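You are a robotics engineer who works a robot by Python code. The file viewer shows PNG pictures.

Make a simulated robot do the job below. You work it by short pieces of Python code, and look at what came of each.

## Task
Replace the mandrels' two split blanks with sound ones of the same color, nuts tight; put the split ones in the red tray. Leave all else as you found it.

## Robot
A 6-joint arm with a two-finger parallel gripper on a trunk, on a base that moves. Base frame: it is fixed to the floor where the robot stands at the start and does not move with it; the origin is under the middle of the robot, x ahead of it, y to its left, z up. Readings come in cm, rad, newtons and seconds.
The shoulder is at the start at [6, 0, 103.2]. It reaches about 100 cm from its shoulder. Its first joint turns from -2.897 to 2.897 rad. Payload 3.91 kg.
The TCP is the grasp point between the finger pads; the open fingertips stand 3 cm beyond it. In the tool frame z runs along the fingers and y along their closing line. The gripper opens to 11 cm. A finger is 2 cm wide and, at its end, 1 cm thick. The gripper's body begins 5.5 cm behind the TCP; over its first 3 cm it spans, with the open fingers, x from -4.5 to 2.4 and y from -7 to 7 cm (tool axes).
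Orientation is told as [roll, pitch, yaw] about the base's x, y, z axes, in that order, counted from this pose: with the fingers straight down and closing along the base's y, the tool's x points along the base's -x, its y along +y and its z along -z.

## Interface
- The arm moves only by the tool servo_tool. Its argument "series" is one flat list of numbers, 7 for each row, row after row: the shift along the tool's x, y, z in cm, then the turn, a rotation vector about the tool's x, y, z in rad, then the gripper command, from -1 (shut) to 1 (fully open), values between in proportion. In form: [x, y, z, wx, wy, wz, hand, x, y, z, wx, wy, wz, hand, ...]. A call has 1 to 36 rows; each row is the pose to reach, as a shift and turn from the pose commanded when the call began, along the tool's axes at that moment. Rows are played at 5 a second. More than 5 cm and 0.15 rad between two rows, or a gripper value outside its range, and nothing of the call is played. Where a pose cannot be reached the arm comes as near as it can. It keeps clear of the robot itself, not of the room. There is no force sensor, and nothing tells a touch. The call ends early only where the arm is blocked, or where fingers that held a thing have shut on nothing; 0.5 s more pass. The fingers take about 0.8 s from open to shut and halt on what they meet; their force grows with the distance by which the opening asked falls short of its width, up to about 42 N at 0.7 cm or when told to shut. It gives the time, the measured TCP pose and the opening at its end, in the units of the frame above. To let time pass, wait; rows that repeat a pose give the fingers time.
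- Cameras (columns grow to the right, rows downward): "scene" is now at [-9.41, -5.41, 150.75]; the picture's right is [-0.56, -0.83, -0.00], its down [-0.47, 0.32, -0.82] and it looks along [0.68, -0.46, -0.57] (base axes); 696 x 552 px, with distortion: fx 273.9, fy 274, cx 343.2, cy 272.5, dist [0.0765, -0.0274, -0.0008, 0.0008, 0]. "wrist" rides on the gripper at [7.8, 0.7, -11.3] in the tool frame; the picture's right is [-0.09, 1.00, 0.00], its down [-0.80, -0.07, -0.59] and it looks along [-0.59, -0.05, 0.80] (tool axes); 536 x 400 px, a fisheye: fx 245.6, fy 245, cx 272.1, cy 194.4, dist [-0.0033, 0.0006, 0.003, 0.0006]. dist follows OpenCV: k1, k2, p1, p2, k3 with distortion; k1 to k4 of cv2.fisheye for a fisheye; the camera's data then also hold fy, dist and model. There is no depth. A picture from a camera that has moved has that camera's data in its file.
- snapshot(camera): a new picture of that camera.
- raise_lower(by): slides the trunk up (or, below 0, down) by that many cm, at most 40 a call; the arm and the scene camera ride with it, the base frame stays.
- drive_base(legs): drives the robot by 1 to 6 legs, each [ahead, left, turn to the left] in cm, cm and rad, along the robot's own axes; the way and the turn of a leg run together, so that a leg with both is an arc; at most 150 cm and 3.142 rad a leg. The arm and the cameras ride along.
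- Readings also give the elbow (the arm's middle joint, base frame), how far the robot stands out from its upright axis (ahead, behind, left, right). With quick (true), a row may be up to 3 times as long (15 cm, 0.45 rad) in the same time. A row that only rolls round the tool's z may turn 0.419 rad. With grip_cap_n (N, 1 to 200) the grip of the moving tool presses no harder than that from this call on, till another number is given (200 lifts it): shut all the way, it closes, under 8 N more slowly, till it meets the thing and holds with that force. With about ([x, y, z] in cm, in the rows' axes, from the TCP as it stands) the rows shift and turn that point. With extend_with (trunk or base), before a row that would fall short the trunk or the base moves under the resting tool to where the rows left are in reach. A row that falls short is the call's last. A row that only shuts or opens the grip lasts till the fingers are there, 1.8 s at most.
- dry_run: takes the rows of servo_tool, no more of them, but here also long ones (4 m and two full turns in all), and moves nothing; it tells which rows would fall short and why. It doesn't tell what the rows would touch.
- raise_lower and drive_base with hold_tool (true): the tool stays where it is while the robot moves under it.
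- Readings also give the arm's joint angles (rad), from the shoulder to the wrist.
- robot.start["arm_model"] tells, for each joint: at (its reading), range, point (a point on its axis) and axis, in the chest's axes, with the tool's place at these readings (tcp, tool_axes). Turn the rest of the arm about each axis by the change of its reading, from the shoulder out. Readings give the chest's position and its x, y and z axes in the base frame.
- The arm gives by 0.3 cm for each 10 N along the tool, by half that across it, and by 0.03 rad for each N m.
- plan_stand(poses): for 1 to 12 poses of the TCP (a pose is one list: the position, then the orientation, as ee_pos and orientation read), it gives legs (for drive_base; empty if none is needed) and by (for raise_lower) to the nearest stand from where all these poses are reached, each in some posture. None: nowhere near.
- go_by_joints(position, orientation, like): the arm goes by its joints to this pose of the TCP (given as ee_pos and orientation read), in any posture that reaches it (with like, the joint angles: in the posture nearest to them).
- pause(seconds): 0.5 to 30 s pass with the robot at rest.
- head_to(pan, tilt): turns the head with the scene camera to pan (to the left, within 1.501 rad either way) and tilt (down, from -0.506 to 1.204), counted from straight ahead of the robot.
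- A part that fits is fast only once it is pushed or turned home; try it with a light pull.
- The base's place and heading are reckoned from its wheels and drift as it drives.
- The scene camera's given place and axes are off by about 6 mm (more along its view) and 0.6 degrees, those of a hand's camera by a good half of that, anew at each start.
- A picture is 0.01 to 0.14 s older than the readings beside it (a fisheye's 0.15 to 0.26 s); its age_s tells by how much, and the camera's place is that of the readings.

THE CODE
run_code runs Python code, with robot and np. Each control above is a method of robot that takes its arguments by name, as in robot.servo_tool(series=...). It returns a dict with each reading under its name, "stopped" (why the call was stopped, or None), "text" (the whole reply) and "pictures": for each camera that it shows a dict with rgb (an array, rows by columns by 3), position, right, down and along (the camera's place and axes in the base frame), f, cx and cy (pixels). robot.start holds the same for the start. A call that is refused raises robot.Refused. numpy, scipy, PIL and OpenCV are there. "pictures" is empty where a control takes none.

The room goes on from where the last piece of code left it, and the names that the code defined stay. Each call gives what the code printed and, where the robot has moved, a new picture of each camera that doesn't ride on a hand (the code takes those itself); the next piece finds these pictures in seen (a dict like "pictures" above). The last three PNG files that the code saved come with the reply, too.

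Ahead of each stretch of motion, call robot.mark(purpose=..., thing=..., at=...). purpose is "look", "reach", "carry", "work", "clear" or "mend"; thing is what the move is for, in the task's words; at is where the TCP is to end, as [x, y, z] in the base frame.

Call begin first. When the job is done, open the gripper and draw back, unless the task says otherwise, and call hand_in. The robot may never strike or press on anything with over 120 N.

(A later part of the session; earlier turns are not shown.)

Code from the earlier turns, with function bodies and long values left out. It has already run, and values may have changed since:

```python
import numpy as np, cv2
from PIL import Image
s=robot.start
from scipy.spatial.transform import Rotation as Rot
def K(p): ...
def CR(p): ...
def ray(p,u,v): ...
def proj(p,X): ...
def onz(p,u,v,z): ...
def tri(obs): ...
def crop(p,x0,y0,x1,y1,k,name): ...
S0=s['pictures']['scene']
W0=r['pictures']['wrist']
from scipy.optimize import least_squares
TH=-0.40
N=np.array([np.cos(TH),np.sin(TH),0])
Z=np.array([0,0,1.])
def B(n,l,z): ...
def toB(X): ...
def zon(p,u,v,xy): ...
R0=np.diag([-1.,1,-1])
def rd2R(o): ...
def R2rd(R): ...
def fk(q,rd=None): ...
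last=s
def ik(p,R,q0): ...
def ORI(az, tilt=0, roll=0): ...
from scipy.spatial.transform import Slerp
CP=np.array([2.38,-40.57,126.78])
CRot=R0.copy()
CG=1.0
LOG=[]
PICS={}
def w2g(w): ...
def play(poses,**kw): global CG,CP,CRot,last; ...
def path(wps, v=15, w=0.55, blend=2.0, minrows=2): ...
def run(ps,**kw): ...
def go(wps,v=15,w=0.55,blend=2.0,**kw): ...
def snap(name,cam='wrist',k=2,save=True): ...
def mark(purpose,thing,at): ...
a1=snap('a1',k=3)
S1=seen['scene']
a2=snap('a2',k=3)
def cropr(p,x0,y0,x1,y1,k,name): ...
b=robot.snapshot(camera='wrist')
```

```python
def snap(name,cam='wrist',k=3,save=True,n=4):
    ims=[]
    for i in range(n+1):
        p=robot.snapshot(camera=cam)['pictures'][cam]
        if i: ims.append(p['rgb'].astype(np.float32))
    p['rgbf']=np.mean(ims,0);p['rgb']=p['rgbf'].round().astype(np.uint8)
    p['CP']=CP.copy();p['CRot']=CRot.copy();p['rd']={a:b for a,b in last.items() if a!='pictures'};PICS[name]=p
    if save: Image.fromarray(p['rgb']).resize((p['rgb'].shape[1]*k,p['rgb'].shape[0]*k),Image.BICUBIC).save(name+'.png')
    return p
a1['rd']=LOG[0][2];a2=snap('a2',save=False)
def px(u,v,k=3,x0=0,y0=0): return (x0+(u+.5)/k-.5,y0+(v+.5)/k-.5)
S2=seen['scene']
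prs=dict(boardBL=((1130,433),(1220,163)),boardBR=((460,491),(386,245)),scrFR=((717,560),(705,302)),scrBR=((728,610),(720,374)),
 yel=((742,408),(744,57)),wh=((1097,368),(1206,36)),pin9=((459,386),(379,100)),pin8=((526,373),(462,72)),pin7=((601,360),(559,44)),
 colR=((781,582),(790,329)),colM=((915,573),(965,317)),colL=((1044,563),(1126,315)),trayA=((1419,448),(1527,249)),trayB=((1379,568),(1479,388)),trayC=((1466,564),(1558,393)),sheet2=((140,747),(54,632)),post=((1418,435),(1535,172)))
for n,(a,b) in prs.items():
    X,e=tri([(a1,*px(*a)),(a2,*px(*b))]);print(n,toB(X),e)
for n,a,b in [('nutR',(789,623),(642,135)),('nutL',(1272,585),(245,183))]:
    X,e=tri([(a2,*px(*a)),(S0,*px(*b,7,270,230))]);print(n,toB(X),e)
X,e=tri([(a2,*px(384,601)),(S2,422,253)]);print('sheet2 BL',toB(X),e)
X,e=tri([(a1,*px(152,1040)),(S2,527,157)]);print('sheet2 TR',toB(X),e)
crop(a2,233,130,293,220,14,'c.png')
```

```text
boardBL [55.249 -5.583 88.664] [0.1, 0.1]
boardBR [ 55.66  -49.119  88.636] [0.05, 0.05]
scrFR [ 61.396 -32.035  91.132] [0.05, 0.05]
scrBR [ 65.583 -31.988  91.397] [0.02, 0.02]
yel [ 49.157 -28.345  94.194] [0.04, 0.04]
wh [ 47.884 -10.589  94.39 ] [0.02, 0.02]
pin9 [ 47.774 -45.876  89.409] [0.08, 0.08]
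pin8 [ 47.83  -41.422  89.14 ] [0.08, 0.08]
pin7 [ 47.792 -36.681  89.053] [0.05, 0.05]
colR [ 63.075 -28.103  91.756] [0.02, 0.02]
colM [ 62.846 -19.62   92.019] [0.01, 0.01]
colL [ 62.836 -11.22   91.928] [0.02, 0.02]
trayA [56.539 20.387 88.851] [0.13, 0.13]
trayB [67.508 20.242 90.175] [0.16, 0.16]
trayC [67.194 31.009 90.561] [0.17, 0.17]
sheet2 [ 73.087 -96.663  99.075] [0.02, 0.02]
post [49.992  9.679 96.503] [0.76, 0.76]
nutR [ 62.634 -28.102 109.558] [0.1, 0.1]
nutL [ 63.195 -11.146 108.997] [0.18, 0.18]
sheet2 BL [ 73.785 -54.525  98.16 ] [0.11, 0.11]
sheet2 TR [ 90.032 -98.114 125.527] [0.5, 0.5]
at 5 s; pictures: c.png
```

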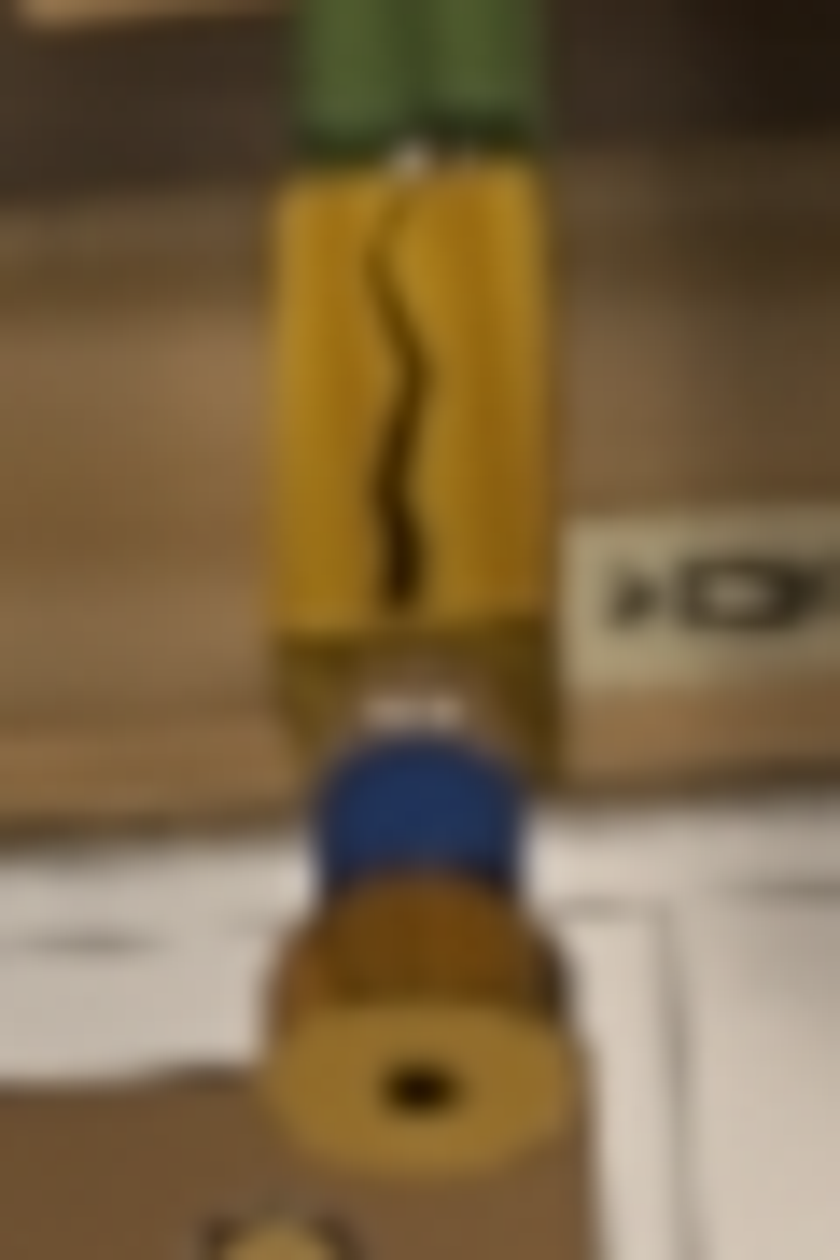

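```python
mark('reach','nut of the right mandrel',B(62.9,-28.1,111.5))
go([(B(61.3,-27.7,114.2),ORI(TH,0,-1.5),7.5)],w=0.7)
a3=snap('a3')
go([(B(62.8,-28.1,113.6),ORI(TH,0,-3.1),4.5)],w=0.7)
a4=snap('a4')
```

```text
t 8.7 cmdB [ 61.3 -27.7 114.2] errB [-0.041  0.086 -0.06 ] rot [-0.005 -0.004 -0.002] w 7.47 q [ 0.789  0.77   0.     0.738 -0.003  1.628  1.112] chest 103.19
t 11.8 cmdB [ 62.8 -28.1 113.6] errB [0.056 0.021 0.   ] rot [ 0.003  0.003 -0.   ] w 4.58 q [0.787 0.82  0.    0.663 0.002 1.66  2.714] chest 103.19
at 12 s; pictures: scene, a3.png, a4.png
```

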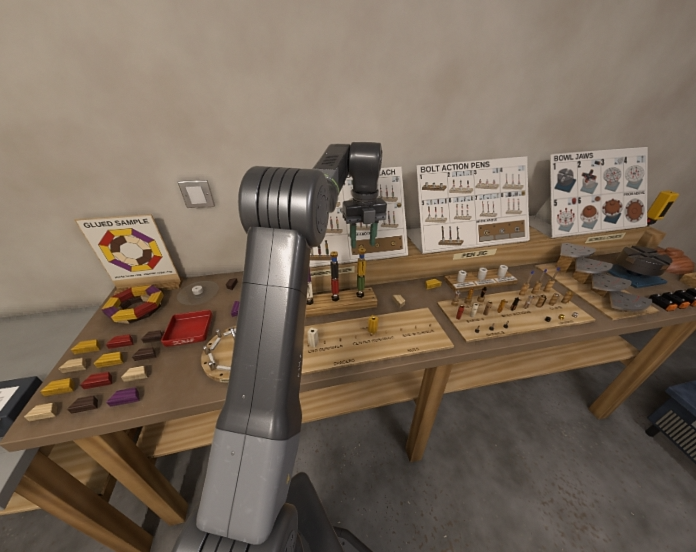

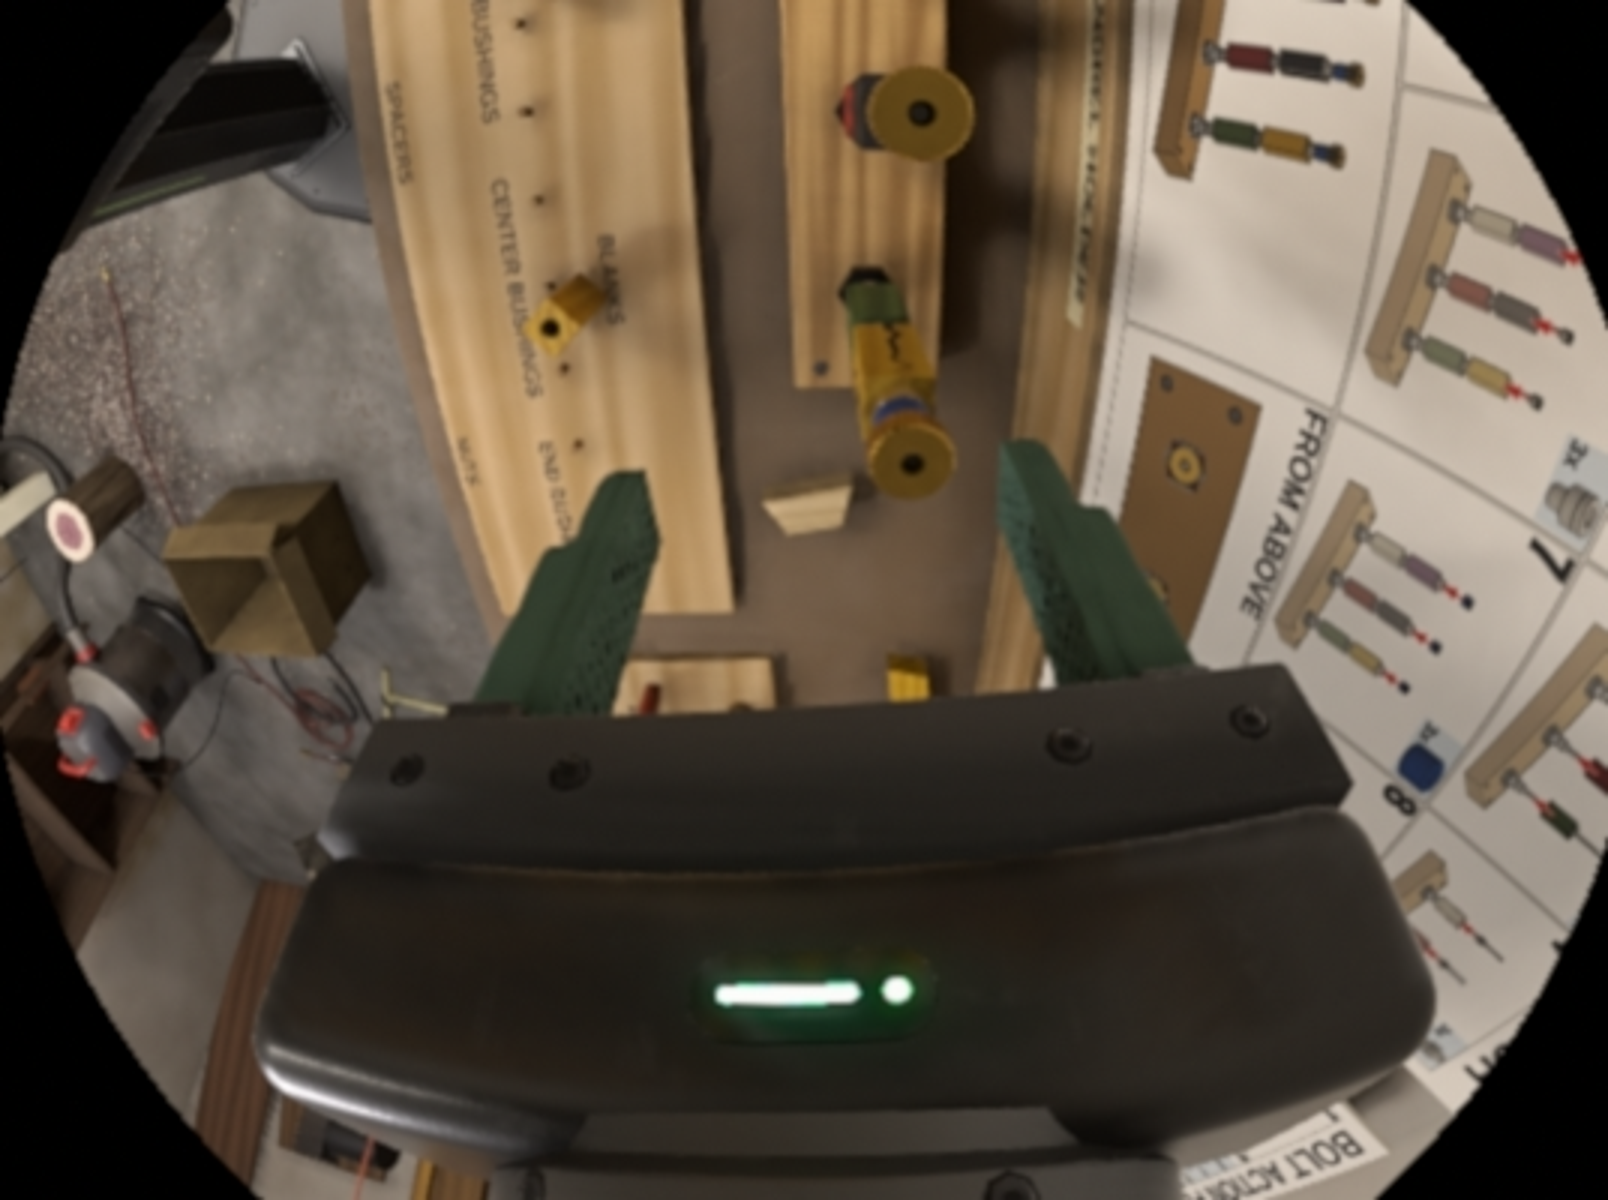

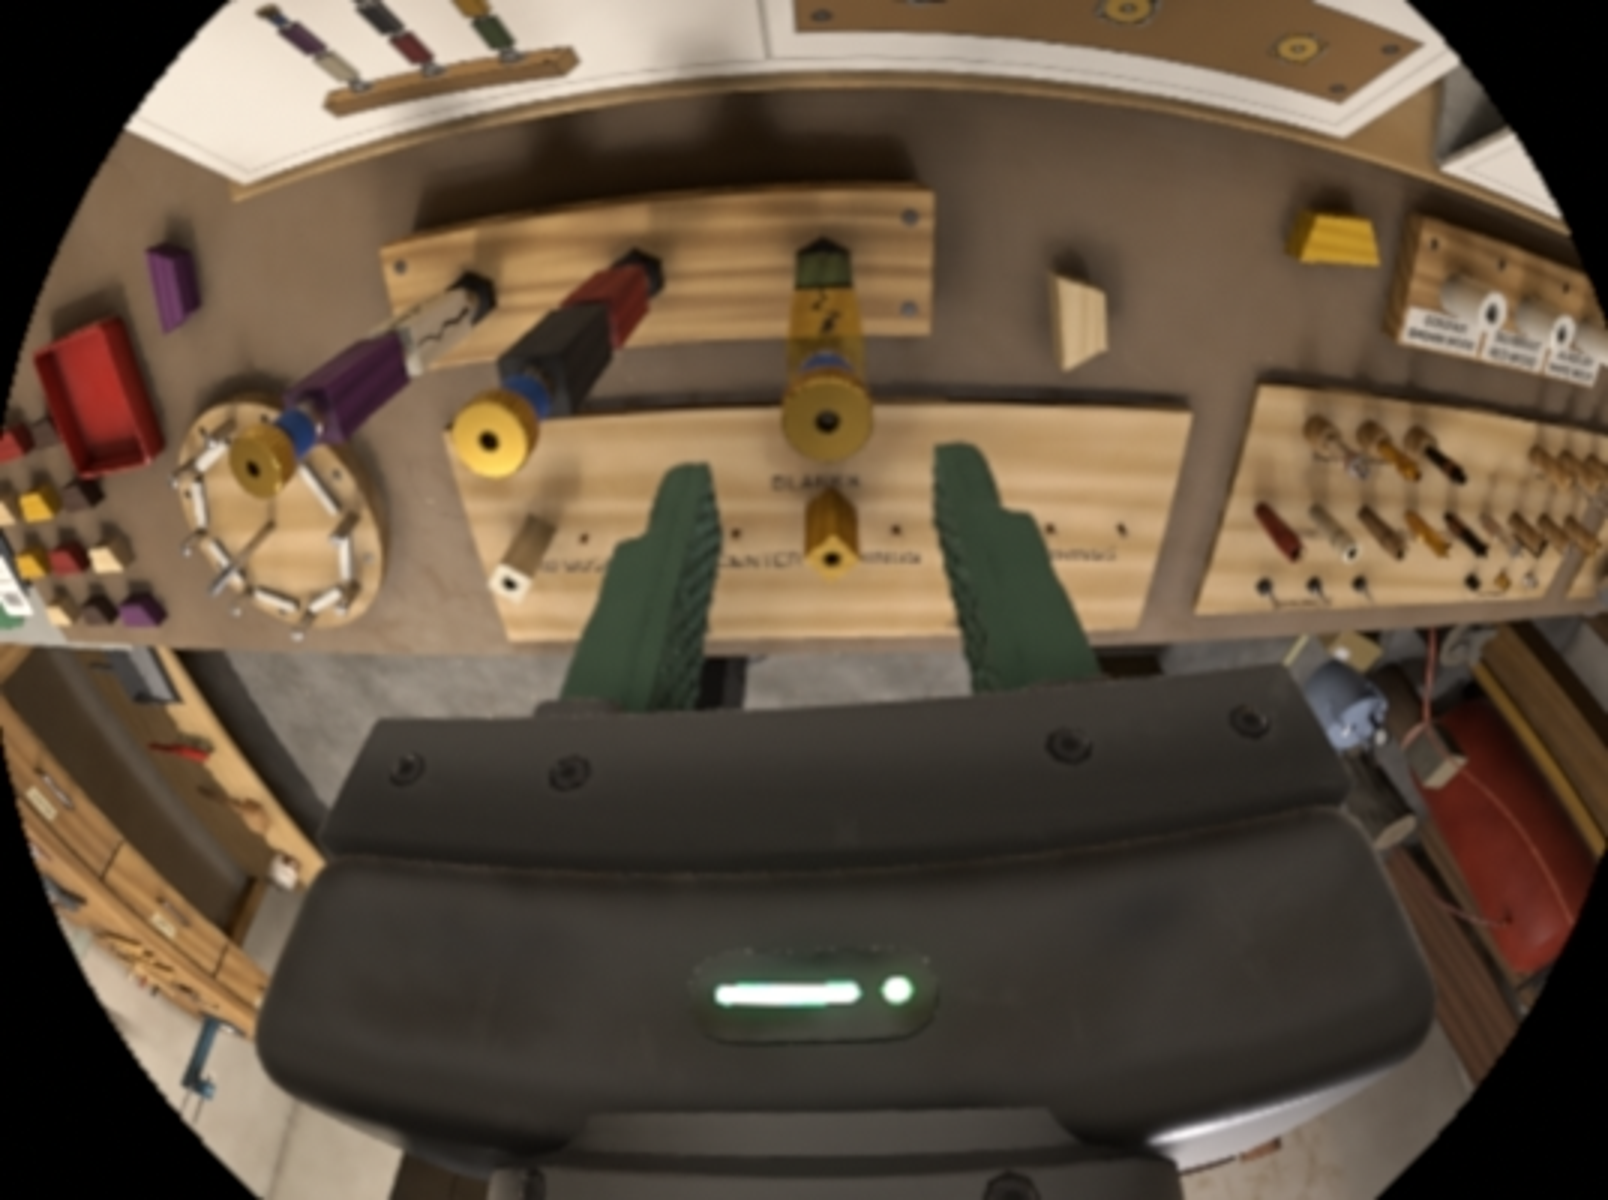

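```python
from scipy import ndimage as ndi
def gray(p): return p.get('rgbf',p['rgb'].astype(np.float32))@np.array([.5,.4,.1],np.float32)
def blob(p,u,v,r=4):
    g=gray(p);k=4
    for it in range(3):
        xs=np.arange(-r,r+.01,1/k);X,Y=np.meshgrid(xs,xs)
        a=ndi.map_coordinates(g,[v+Y,u+X],order=1,mode='nearest');rr=np.hypot(X,Y)
        bg=np.percentile(a[(rr>r*.75)&(rr<=r)],30);mn=a[rr<r*.7].min();w=np.clip((bg*.7+mn*.3-a)/(0.4*(bg-mn)+1e-6),0,1)*(rr<=r)
        u,v=u+(w*X).sum()/w.sum(),v+(w*Y).sum()/w.sum()
    return u,v
OBS={}
def add(n,d,k=3,x0=0,y0=0):
    for f,uv in d.items():
        u,v=px(*uv[:2],k,x0,y0);sg=0.6
        if not f.startswith(('board','circ','tray','pin','cor')):
            u2,v2=blob(PICS[n],u,v,uv[2] if len(uv)>2 else (7 if f.startswith('nut') else 4.5));sg=0.25
            if np.hypot(u2-u,v2-v)>1.2: print('far',n,f,u2-u,v2-v)
            else: u,v=u2,v2
        OBS[(n,f)]=(u,v,sg)
add('a1',dict(scrFR=(717,560,3.5),scrBR=(728,610,3.5),scrBL=(1094,583,3.5),yel=(742,408),wh=(1097,368),boardBL=(1130,433),boardBR=(460,491),boardFL=(1157,181),boardFR=(376,271)))
add('a2',dict(scrFR=(705,302),scrBR=(720,374),scrFL=(1197,282),yel=(744,57,6.5),wh=(1206,36,6),nutR=(789,623,5),nutM=(1050,603,5),nutL=(1272,585,4),boardBL=(1220,163),boardBR=(386,245),circ1=(759,666),circ2=(646,673),shTL=(815,692)))
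add('a3',dict(scrFR=(821,369),yel=(549,328,5),nutR=(912,464),nutM=(921,113,8),boardBR=(735,611),circ1=(1184,465),shBL=(1166,383),shTL=(1235,415)))
add('a4',dict(scrFR=(908,309),scrBR=(909,216),scrBL=(400,267),yel=(831,558),wh=(510,583,4),nutR=(827,421),nutM=(488,441),nutL=(252,469,5),boardBR=(1192,410),circ2=(1127,8),shBL=(821,15)))
HE0=np.r_[7.83,0.68,-11.3,-0.4838,-0.527,1.5965]
HE=HE0.copy();PTS={};DEV={}
def camof(P,R,he=None,base=a2):
    he=HE if he is None else he
    C=R@Rot.from_rotvec(he[3:]).as_matrix()
    return dict(position=P+R@he[:3],right=C[:,0],down=C[:,1],along=C[:,2],**{k:base[k] for k in ['f','fy','cx','cy','dist','model']})
def tool(n,dev=None):
    d=DEV.get(n,np.zeros(6)) if dev is None else dev;p=PICS[n]
    return p['CP']+d[:3],Rot.from_rotvec(d[3:]).as_matrix()@p['CRot']
def cam(n):
    c=camof(*tool(n));c['rgb']=PICS[n]['rgb'];return c
LOOSE=set()
def ba(verbose=True):
    global HE
    ims=sorted({a for a,b in OBS});fs=sorted({b for a,b in OBS if sum(bb==b for aa,bb in OBS)>1})
    for f in fs:
        if f not in PTS: PTS[f]=tri([(cam(a),*OBS[(a,b)][:2]) for a,b in OBS if b==f])[0]
    per={n:[(fs.index(b),)+OBS[(a,b)] for a,b in OBS if a==n and b in fs] for n in ims};per={n:np.array(v) for n,v in per.items()}
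    def res(x):
        he=x[:6];D=x[6:6+6*len(ims)].reshape(-1,6);X=x[6+6*len(ims):].reshape(-1,3);o=[(he-HE0)/np.r_[.3,.3,.4,.007,.007,.007]]
        for n,d in zip(ims,D):
            o.append(d/np.r_[.06,.06,.06,.003,.003,.003]/(5 if n in LOOSE else 1));a=per[n]
            o.append(((proj(camof(*tool(n,d),he),X[a[:,0].astype(int)])-a[:,1:3])/a[:,3:4]).ravel())
        return np.concatenate(o)
    x0=np.r_[HE,np.ravel([DEV.get(n,np.zeros(6)) for n in ims]),np.ravel([PTS[f] for f in fs])]
    o=least_squares(res,x0,loss='soft_l1',f_scale=1.5,x_scale='jac');x=o.x;HE=x[:6]
    sd=np.sqrt(np.diag(np.linalg.inv(o.jac.T@o.jac)))
    for i,n in enumerate(ims): DEV[n]=x[6+6*i:12+6*i]
    for i,f in enumerate(fs): PTS[f]=x[6+6*len(ims)+3*i:][:3]
    print('HE',HE,'sd',sd[:6],'rms',np.sqrt(np.mean(o.fun**2)))
    if verbose:
        for n in ims: print(n,toB(DEV[n][:3]),toB(DEV[n][3:]))
        for i,f in enumerate(fs): print(f,toB(PTS[f]),sd[6+6*len(ims)+3*i:][:3],[(a,round(float(np.linalg.norm(proj(cam(a),PTS[f])[0]-OBS[(a,b)][:2])),1)) for a,b in OBS if b==f and np.linalg.norm(proj(cam(a),PTS[f])[0]-OBS[(a,b)][:2])>0.5])
ba()
crop(a4,205,100,345,200,10,'c.png')
```

```text
far a2 shTL -0.20956983953055897 1.253087768153648
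HE [  7.987   0.604 -11.298  -0.486  -0.531   1.597] sd [0.115 0.079 0.319 0.003 0.003 0.005] rms 0.8245389458241522
a1 [-0.002  0.008 -0.016] [-0.001  0.001 -0.001]
a2 [-0.    -0.042  0.017] [ 0.     0.001 -0.002]
a3 [ 0.031  0.033 -0.05 ] [-0.001 -0.004 -0.002]
a4 [-0.025 -0.     0.049] [0.003 0.002 0.022]
boardBL [55.585 -5.448 88.343] [0.389 0.265 0.702] [('a1', 0.7), ('a2', 0.5)]
boardBR [ 55.614 -49.232  88.663] [0.14  0.193 0.439] [('a2', 0.7)]
circ1 [ 74.54  -30.996 103.496] [0.175 0.169 0.39 ] []
circ2 [ 74.537 -36.826 103.569] [0.141 0.15  0.375] []
nutL [ 63.58  -11.067 109.012] [0.127 0.127 0.331] []
nutM [ 63.601 -19.653 109.008] [0.09  0.075 0.332] []
nutR [ 63.623 -28.23  109.011] [0.067 0.051 0.332] []
scrBL [65.894 -7.159 91.172] [0.167 0.156 0.402] []
scrBR [ 65.93  -32.148  91.104] [0.093 0.084 0.401] []
scrFR [ 61.452 -32.157  91.109] [0.075 0.072 0.397] []
shBL [ 73.791 -28.356 102.151] [0.13  0.099 0.361] []
shTL [ 75.392 -28.366 104.686] [0.154 0.119 0.36 ] []
wh [ 48.117 -10.461  94.159] [0.12  0.141 0.38 ] []
yel [ 49.248 -28.357  94.126] [0.073 0.07  0.378] []
at 12 s; pictures: c.png
```

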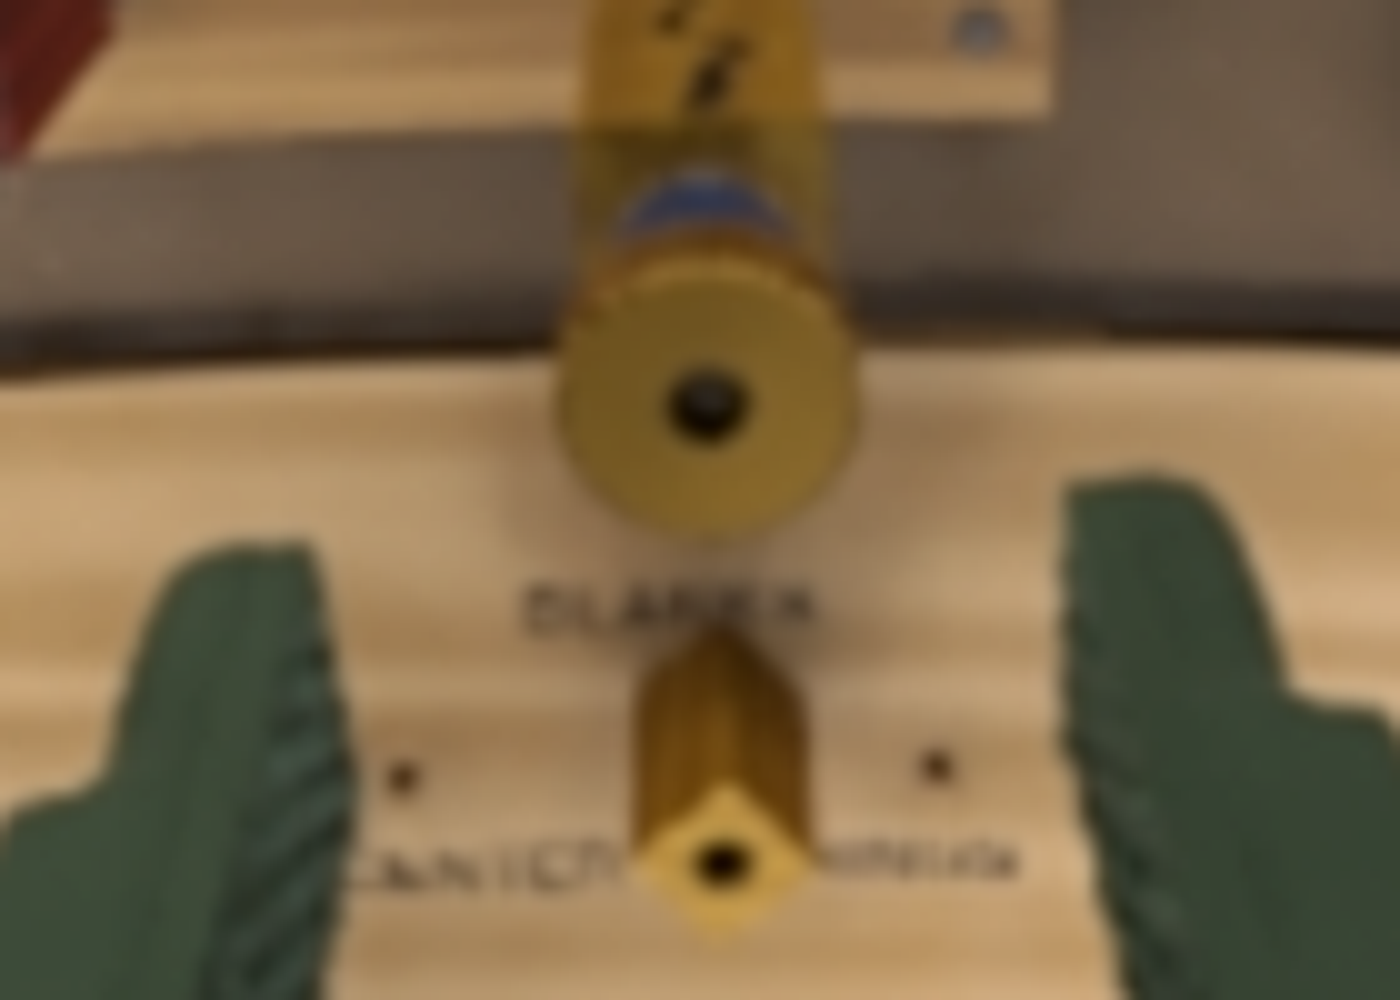

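```python
b4=snap('b4',save=False)
d=b4['rgbf']-a4['rgbf'];print(d.std(),np.abs(d).max(),b4['age_s'],a4['age_s'])
for f in ['scrFR','scrBR','scrBL','yel','nutR','nutL']:
    u,v,_=OBS[('a4',f)];print(f,(u,v),blob(b4,u,v,7 if f=='nutR' else 4.5))
for n in ['a1','a2','a3','a4']:
    p=PICS[n];print(n,p['CRot'].T@(p['position']-p['CP']),Rot.from_matrix(p['CRot'].T@CR(p)).as_rotvec())
```

```text
3.130563 17.0 0.22 0.22
scrFR (np.float64(302.3824292669337), np.float64(102.23672683211326)) (np.float64(302.39100447271505), np.float64(102.23289205563552))
scrBR (np.float64(302.74115953028667), np.float64(71.53477349224335)) (np.float64(302.7322114727247), np.float64(71.53833878437956))
scrBL (np.float64(132.9356241893569), np.float64(88.1082607637959)) (np.float64(132.94200619072734), np.float64(88.10754147275576))
yel (np.float64(276.8213701716267), np.float64(185.91515108676734)) (np.float64(276.81882319689726), np.float64(185.91606571272476))
nutR (np.float64(275.18705961784445), np.float64(140.35054518372348)) (np.float64(275.1786378614794), np.float64(140.34740429632868))
nutL (np.float64(83.83459364556012), np.float64(155.90037519869034)) (np.float64(83.83631505388234), np.float64(155.89940293397734))
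a1 [  7.886   0.771 -11.203] [-0.481 -0.531  1.594]
a2 [  7.926   0.513 -11.344] [-0.484 -0.524  1.594]
a3 [  7.929   0.584 -11.29 ] [-0.485 -0.527  1.598]
a4 [  8.008   0.709 -11.45 ] [-0.482 -0.532  1.597]
at 12 s; pictures: none, as the robot has not moved
```

```python
import time
r=robot.pause(seconds=0.5);print(r['text'])
b4=snap('b4',save=False)
for f in ['scrFR','scrBR','scrBL','yel','nutR','nutL']:
    u,v,_=OBS[('a4',f)];print(f,np.array((u,v)),np.array(blob(b4,u,v,7 if f=='nutR' else 4.5)))
```

```text
t: 12.3
ee_pos: [46.96, -50.33, 113.6]
orientation: [-0.003, -0.003, 2.785]
width: 4.58
joint angles: [0.787, 0.82, 0.0, 0.665, 0.0, 1.66, 2.712]
elbow: [25.53, -20.04, 136.11]
trunk travel left (down, up): [-44.7, 9.3]
robot x, y, heading: [0.07, -0.09, 0.0]
stands out: [56.6, 28.0, 28.0, 56.4]
chest position: [0.09, -0.21, 103.19]
chest axes: [[1.0, 0.0, -0.001], [0.0, 1.0, 0.0017], [0.001, -0.0017, 1.0]]
head pan, tilt: [-0.6, 0.609]
scrFR [302.382 102.237] [302.369 101.806]
scrBR [302.741  71.535] [302.414  71.246]
scrBL [132.936  88.108] [133.241  91.837]
yel [276.821 185.915] [279.262 186.073]
nutR [275.187 140.351] [275.083 141.103]
nutL [ 83.835 155.9  ] [ 85.426 160.714]
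at 12 s; pictures: scene
```

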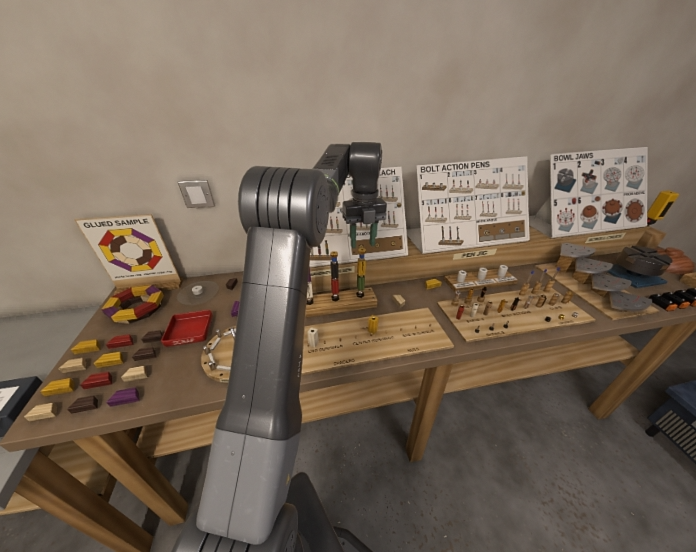

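```python
RAD=dict(nut=0.5,scr=0.6,yel=0.7,wh=0.7,shB=0.4,shT=0.4)
def auto(n,fs,tol=2.5,c=None):
    c=c or cam(n);out=[]
    for f in fs:
        u,v=proj(c,PTS[f])[0]
        if not(6<u<530 and 6<v<228): continue
        rad=RAD.get(f[:3],0.6)*245/np.linalg.norm(PTS[f]-c['position'])
        u2,v2=blob(PICS[n],u,v,max(3.5,rad));e=np.hypot(u2-u,v2-v)
        if e<tol: OBS[(n,f)]=(u2,v2,0.25)
        out.append((f,round(float(u2-u),1),round(float(v2-v),1)))
    print(n,out)
auto('b4',['scrFR','scrBR','scrBL','yel','wh','nutR','nutM','nutL','shBL'])
LOOSE|={'a4'}
ba()
def overlay(n,items,box,k,name='c.png',rot=False,c=None):
    c=c or cam(n);x0,y0,x1,y1=box
    im=cv2.resize(PICS[n]['rgb'][y0:y1,x0:x1],None,fx=k,fy=k,interpolation=cv2.INTER_CUBIC)
    for X in items:
        for u,v in proj(c,X): cv2.circle(im,(int(round((u-x0+.5)*k-.5)),int(round((v-y0+.5)*k-.5))),1,(0,255,255),-1)
    im=Image.fromarray(im);(im.rotate(180) if rot else im).save(name)
def circ(C,r,m=24): a=np.arange(m)*2*np.pi/m;return np.array(C)+r*np.c_[np.cos(a),np.sin(a),0*a]
c2=cam('a2');A=PTS['nutR']
for nm,(u,v),r_ in [('nut far',(420,1178),-0.95),('nut near top',(420,1000),.95),('nut near bot',(420,875),.95),('spacer bot',(418,735),.7),('bush bot',(416,660),.5),('blank top',(415,630),.95),('blank bot',(412,165),.95)]:
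    print(nm,toB(zon(c2,*px(u,v,14,233,130),A-N*r_)))
for nm,u1,u2,v in [('nut',258,588,1085),('spacer',315,525,850),('blank',272,558,630)]:
    a=zon(c2,*px(u1,v,14,233,130),A);b=zon(c2,*px(u2,v,14,233,130),A);print(nm,np.linalg.norm(a-b))
# finger outline check
P,R=tool('b4');w=4.58/2
it=[P+np.array([[x,sg*w,z] for x in (-1,1) for z in np.arange(-3,3.01,.5)]+[[x,sg*w,3] for x in np.arange(-1,1,.25)])@R.T for sg in (-1,1)]
overlay('b4',it+[circ(A,.95)],(205,100,345,230),8)
```

```text
b4 [('scrFR', 0.2, -0.6), ('scrBR', 0.5, -0.2), ('scrBL', 0.6, 0.1), ('yel', 0.7, -0.5), ('wh', 0.9, -0.3), ('nutR', 0.3, 0.1), ('nutM', 0.5, 0.3), ('nutL', 0.8, 0.4)]
HE [  8.02    0.587 -11.314  -0.487  -0.532   1.597] sd [0.11  0.077 0.316 0.003 0.003 0.004] rms 0.39882840723239327
a1 [-0.001  0.004 -0.025] [-0.001  0.001  0.   ]
a2 [-0.004 -0.027  0.025] [-0.     0.001 -0.001]
a3 [ 0.021  0.022 -0.041] [-0.001 -0.004  0.   ]
a4 [-0.065 -0.011  0.061] [0.003 0.002 0.025]
b4 [-0.012  0.001  0.037] [ 0.003  0.003 -0.001]
boardBL [55.514 -5.492 88.441] [0.386 0.263 0.696] [('a1', 0.7), ('a2', 0.5)]
boardBR [ 55.637 -49.241  88.685] [0.139 0.189 0.43 ] [('a2', 0.7)]
circ1 [ 74.52  -30.965 103.538] [0.172 0.166 0.385] []
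circ2 [ 74.539 -36.784 103.598] [0.136 0.148 0.369] []
nutL [ 63.514 -11.062 109.052] [0.121 0.123 0.327] []
nutM [ 63.558 -19.639 109.044] [0.086 0.072 0.328] []
nutR [ 63.599 -28.217 109.039] [0.064 0.049 0.328] []
scrBL [65.807 -7.182 91.27 ] [0.158 0.153 0.392] []
scrBR [ 65.904 -32.131  91.165] [0.088 0.081 0.392] []
scrFR [ 61.446 -32.14   91.145] [0.072 0.069 0.387] []
shBL [ 73.761 -28.314 102.211] [0.126 0.096 0.353] []
shTL [ 75.366 -28.333 104.728] [0.15  0.116 0.355] []
wh [ 48.066 -10.507  94.231] [0.114 0.138 0.372] []
yel [ 49.231 -28.372  94.165] [0.072 0.069 0.371] []
nut far [ 64.536 -28.328 109.132]
nut near top [ 62.662 -28.107 108.973]
nut near bot [ 62.662 -28.109 107.882]
spacer bot [ 62.906 -28.156 106.357]
bush bot [ 63.101 -28.198 105.424]
blank top [ 62.657 -28.153 105.538]
blank bot [ 62.65  -28.211 100.052]
nut 2.2820303458065068
spacer 1.5348766287651119
blank 2.208308801410164
at 12 s; pictures: c.png
```

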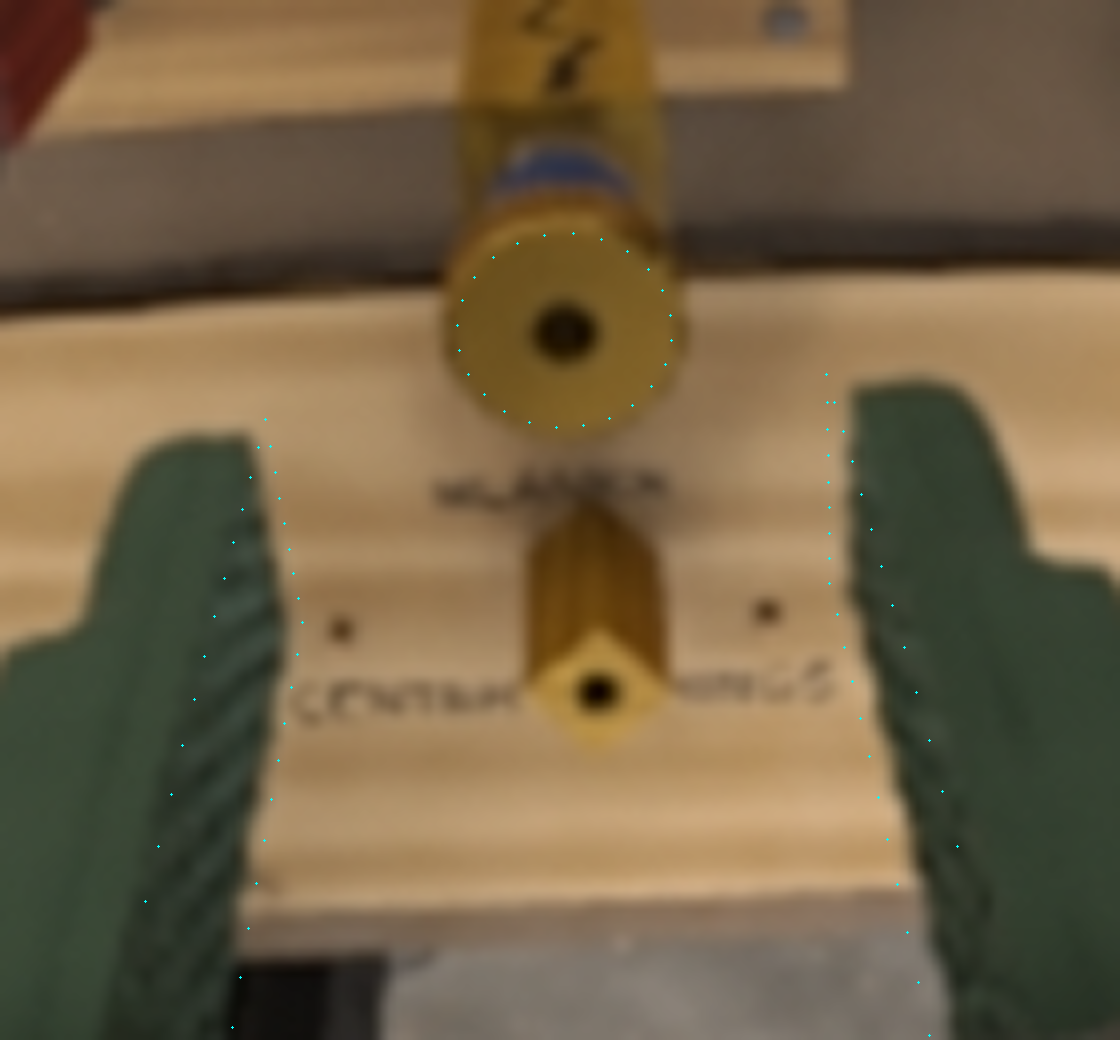

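```python
def grip(w,**kw):
    return run([(CP.copy(),CRot.copy(),w2g(w))],**kw)
def settle():
    global last
    last=robot.pause(seconds=0.5)
AR=PTS['nutR']*[1,1,0];AL=PTS['nutL']*[1,1,0]
mark('reach','nut of the right mandrel',AR+110.95*Z)
go([(AR+112.6*Z,ORI(TH,0,-3.2),3.8),(AR+110.95*Z,ORI(TH,0,-3.25),3.4)],v=5,blend=.8)
grip(0)
n1=snap('n1',save=False)
overlay('n1',[circ(PTS['nutR'],1.1)],(205,100,345,230),8)
```

```text
t 13.9 cmdB [ 63.599 -28.217 110.95 ] errB [-0.057 -0.071 -0.07 ] rot [0.005 0.001 0.002] w 3.31 q [0.785 0.848 0.    0.689 0.003 1.606 2.862] chest 103.19
t 14.5 cmdB [ 63.599 -28.217 110.95 ] errB [-0.051  0.018  0.06 ] rot [0.005 0.001 0.002] w 2.05 q [0.785 0.848 0.    0.689 0.005 1.606 2.862] chest 103.19
at 15 s; pictures: scene, c.png
```

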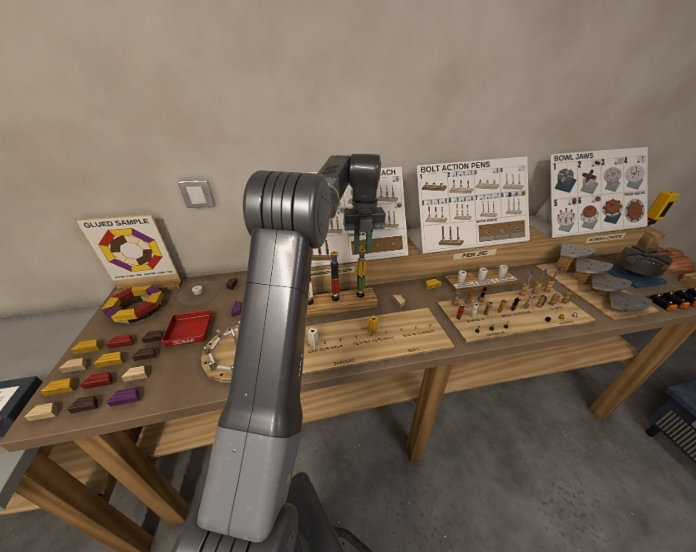

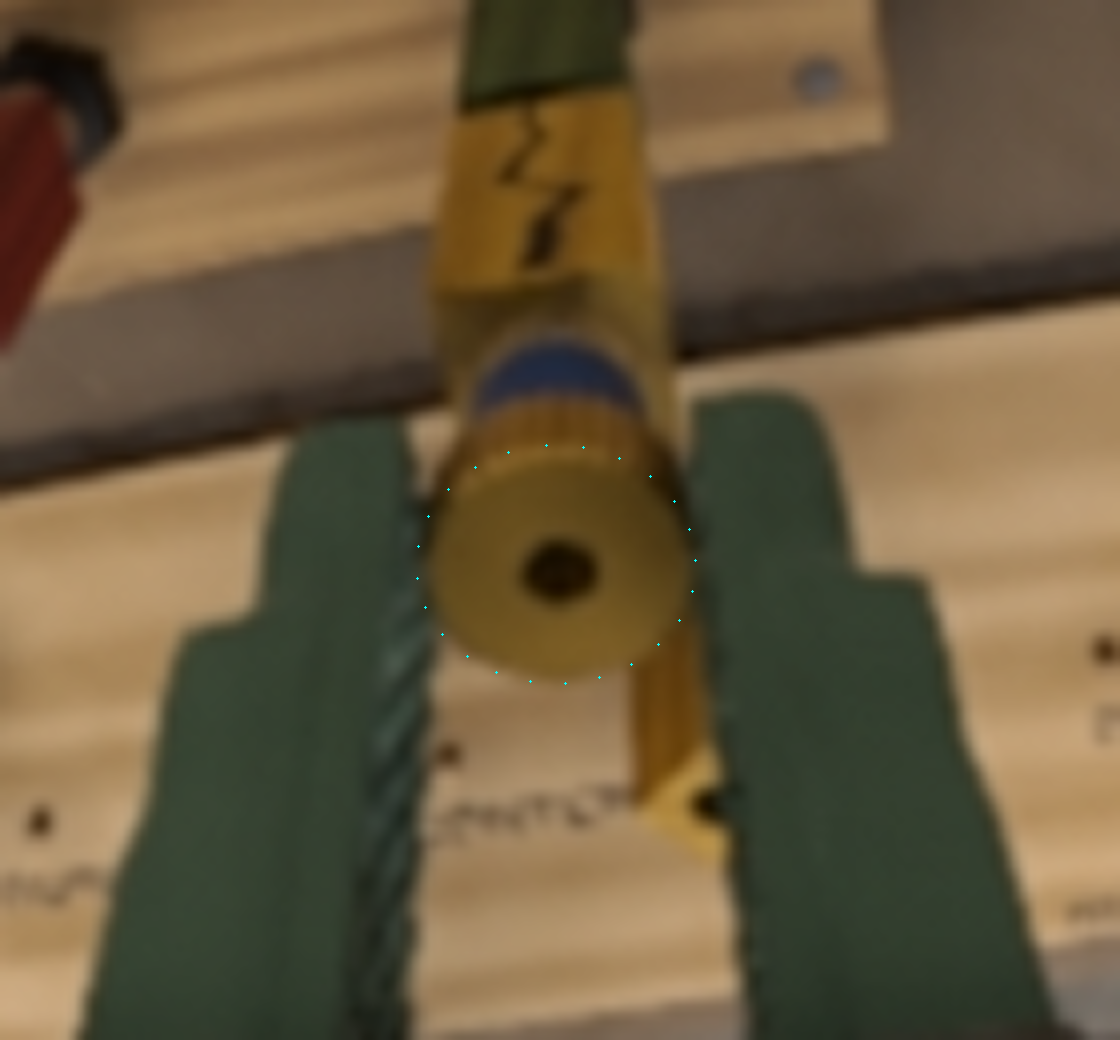

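```python
def rawplay(ser,P,R,g,**kw):
    global CP,CRot,CG,last
    r=robot.servo_tool(series=[float(x) for x in ser],**kw);last=r
    CP,CRot,CG=P,R,g
    e=np.array(r['ee_pos'])-CP;er=Rot.from_matrix(rd2R(r['orientation'])@CRot.T).as_rotvec()
    LOG.append((CP.copy(),CRot.copy(),{k:v for k,v in r.items() if k!='pictures'}))
    print('t',r['t'],'cmdB',toB(CP),'errB',toB(e),'rot',toB(er),'w',r['width'],'q',np.array(r['joint angles']),'chest',r['chest position'][2])
    if r['stopped']: print('STOPPED',r['text']);raise RuntimeError('stopped')
    return r
def roll(a,dz=0,step=0.38,w=None,dxy=np.zeros(3),**kw):
    # a: ccw from above, hand pointing down
    n=int(np.ceil(abs(a)/step))+2;v=np.ones(n);v[0]=v[-1]=.3;v[1]=v[-2]=.7;f=np.cumsum(v)/v.sum()
    g=CG if w is None else w2g(w);d=CRot.T@(dz*Z+dxy);ser=[]
    for x in f: ser+=list(d*x)+[0,0,-a*x,g]
    return rawplay(ser,CP+dz*Z+dxy,CRot@Rot.from_rotvec([0,0,-a]).as_matrix(),g,**kw)
FIX=['scrFR','scrBR','scrBL','nutM','shBL','shTL']
mark('work','nut of the right mandrel',CP+0.15*Z)
roll(5.7,0.15,step=0.33)
n2=snap('n2',save=False)
overlay('n2',[circ(PTS['nutR']+.15*Z,1.1)],(205,100,345,230),8)
print(blob(n1,274.5,171,7),blob(n2,274.5,171,7))
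```

```text
t 18.9 cmdB [ 63.599 -28.217 111.1  ] errB [-0.064  0.023 -0.16 ] rot [-0.001 -0.     0.001] w 2.05 q [ 0.784  0.843  0.     0.696 -0.002  1.599 -2.833] chest 103.24
(np.float64(274.5200586299647), np.float64(170.90920473322706)) (np.float64(274.3717837029952), np.float64(170.87738572319094))
at 19 s; pictures: scene, c.png
```

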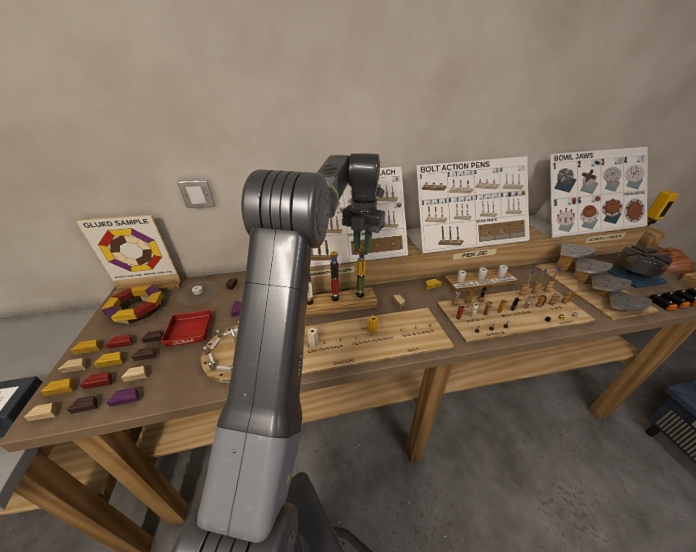

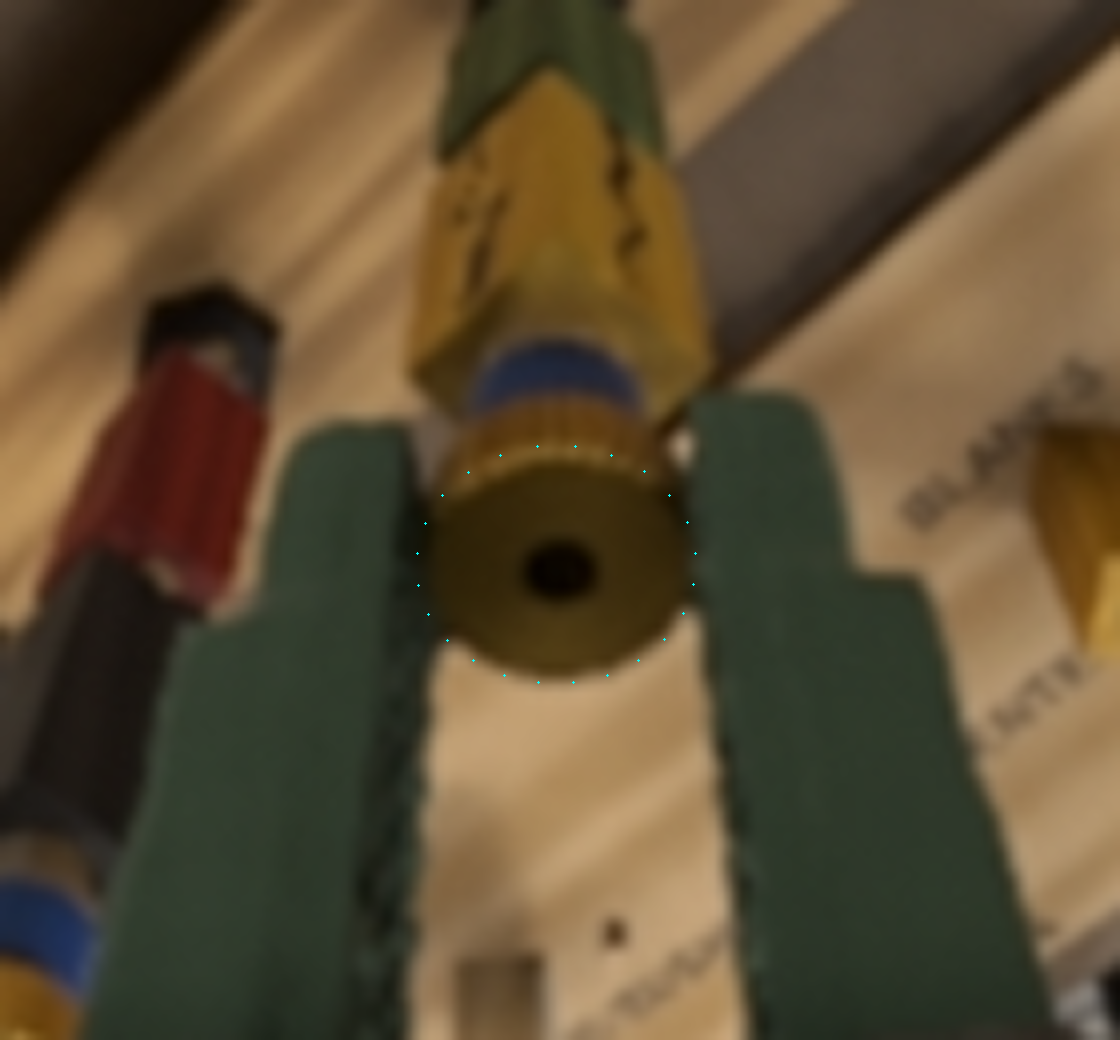

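```python
def locate(n,fs=None,rough=True,verbose=True):
    fs=fs or FIX
    for k in [k for k in OBS if k[0]==n and k[1] in fs]: del OBS[k]
    DEV[n]=np.zeros(6)
    for tol in (5,1.2):
        c=cam(n);ob={}
        for f in fs:
            u,v=proj(c,PTS[f])[0]
            if not(6<u<530 and 6<v<226) or np.hypot(u-272,v-194)>262: continue
            rad=RAD.get(f[:3],0.6)*245/np.linalg.norm(PTS[f]-c['position'])
            with np.errstate(all='ignore'): u2,v2=blob(PICS[n],u,v,max(3.5,rad))
            if np.hypot(u2-u,v2-v)<tol: ob[f]=(u2,v2)
        if not ob: print(n,'no marks');return
        X=np.array([PTS[f] for f in ob]);U=np.array(list(ob.values()))
        o=least_squares(lambda d:np.r_[d/np.r_[.15,.15,.2,.005,.005,.01],((proj(camof(*tool(n,d)),X)-U)/.25).ravel()],DEV[n],loss='cauchy',f_scale=2)
        DEV[n]=o.x
    e=np.linalg.norm(proj(cam(n),X)-U,axis=1)
    for f,ee in zip(ob,e):
        if ee<.8: OBS[(n,f)]=ob[f]+(0.25,)
    if verbose: print(n,'tool at',toB(tool(n)[0]),'dev',toB(o.x[:3]),toB(o.x[3:]),dict(zip(ob,e.round(1).tolist())))
for n in ['n1','n2']: locate(n,FIX+['nutL','wh','yel'])
Image.fromarray(np.vstack([n1['rgb'][:240],n2['rgb'][:240]])).resize((1608,1440),Image.BICUBIC).save('c.png')
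```

```text
n1 tool at [ 63.624 -28.212 110.925] dev [ 0.025  0.006 -0.025] [0.005 0.001 0.003] {'scrFR': 0.2, 'scrBR': 0.1, 'scrBL': 0.1, 'nutM': 0.2, 'shBL': 0.2, 'nutL': 0.0, 'wh': 0.1, 'yel': 0.7}
n2 tool at [ 63.704 -28.224 111.002] dev [ 0.105 -0.006 -0.098] [-0.     0.002 -0.031] {'scrFR': 0.1, 'scrBR': 0.1, 'scrBL': 0.1, 'shBL': 0.2, 'shTL': 0.8, 'yel': 0.2}
at 19 s; pictures: c.png
```

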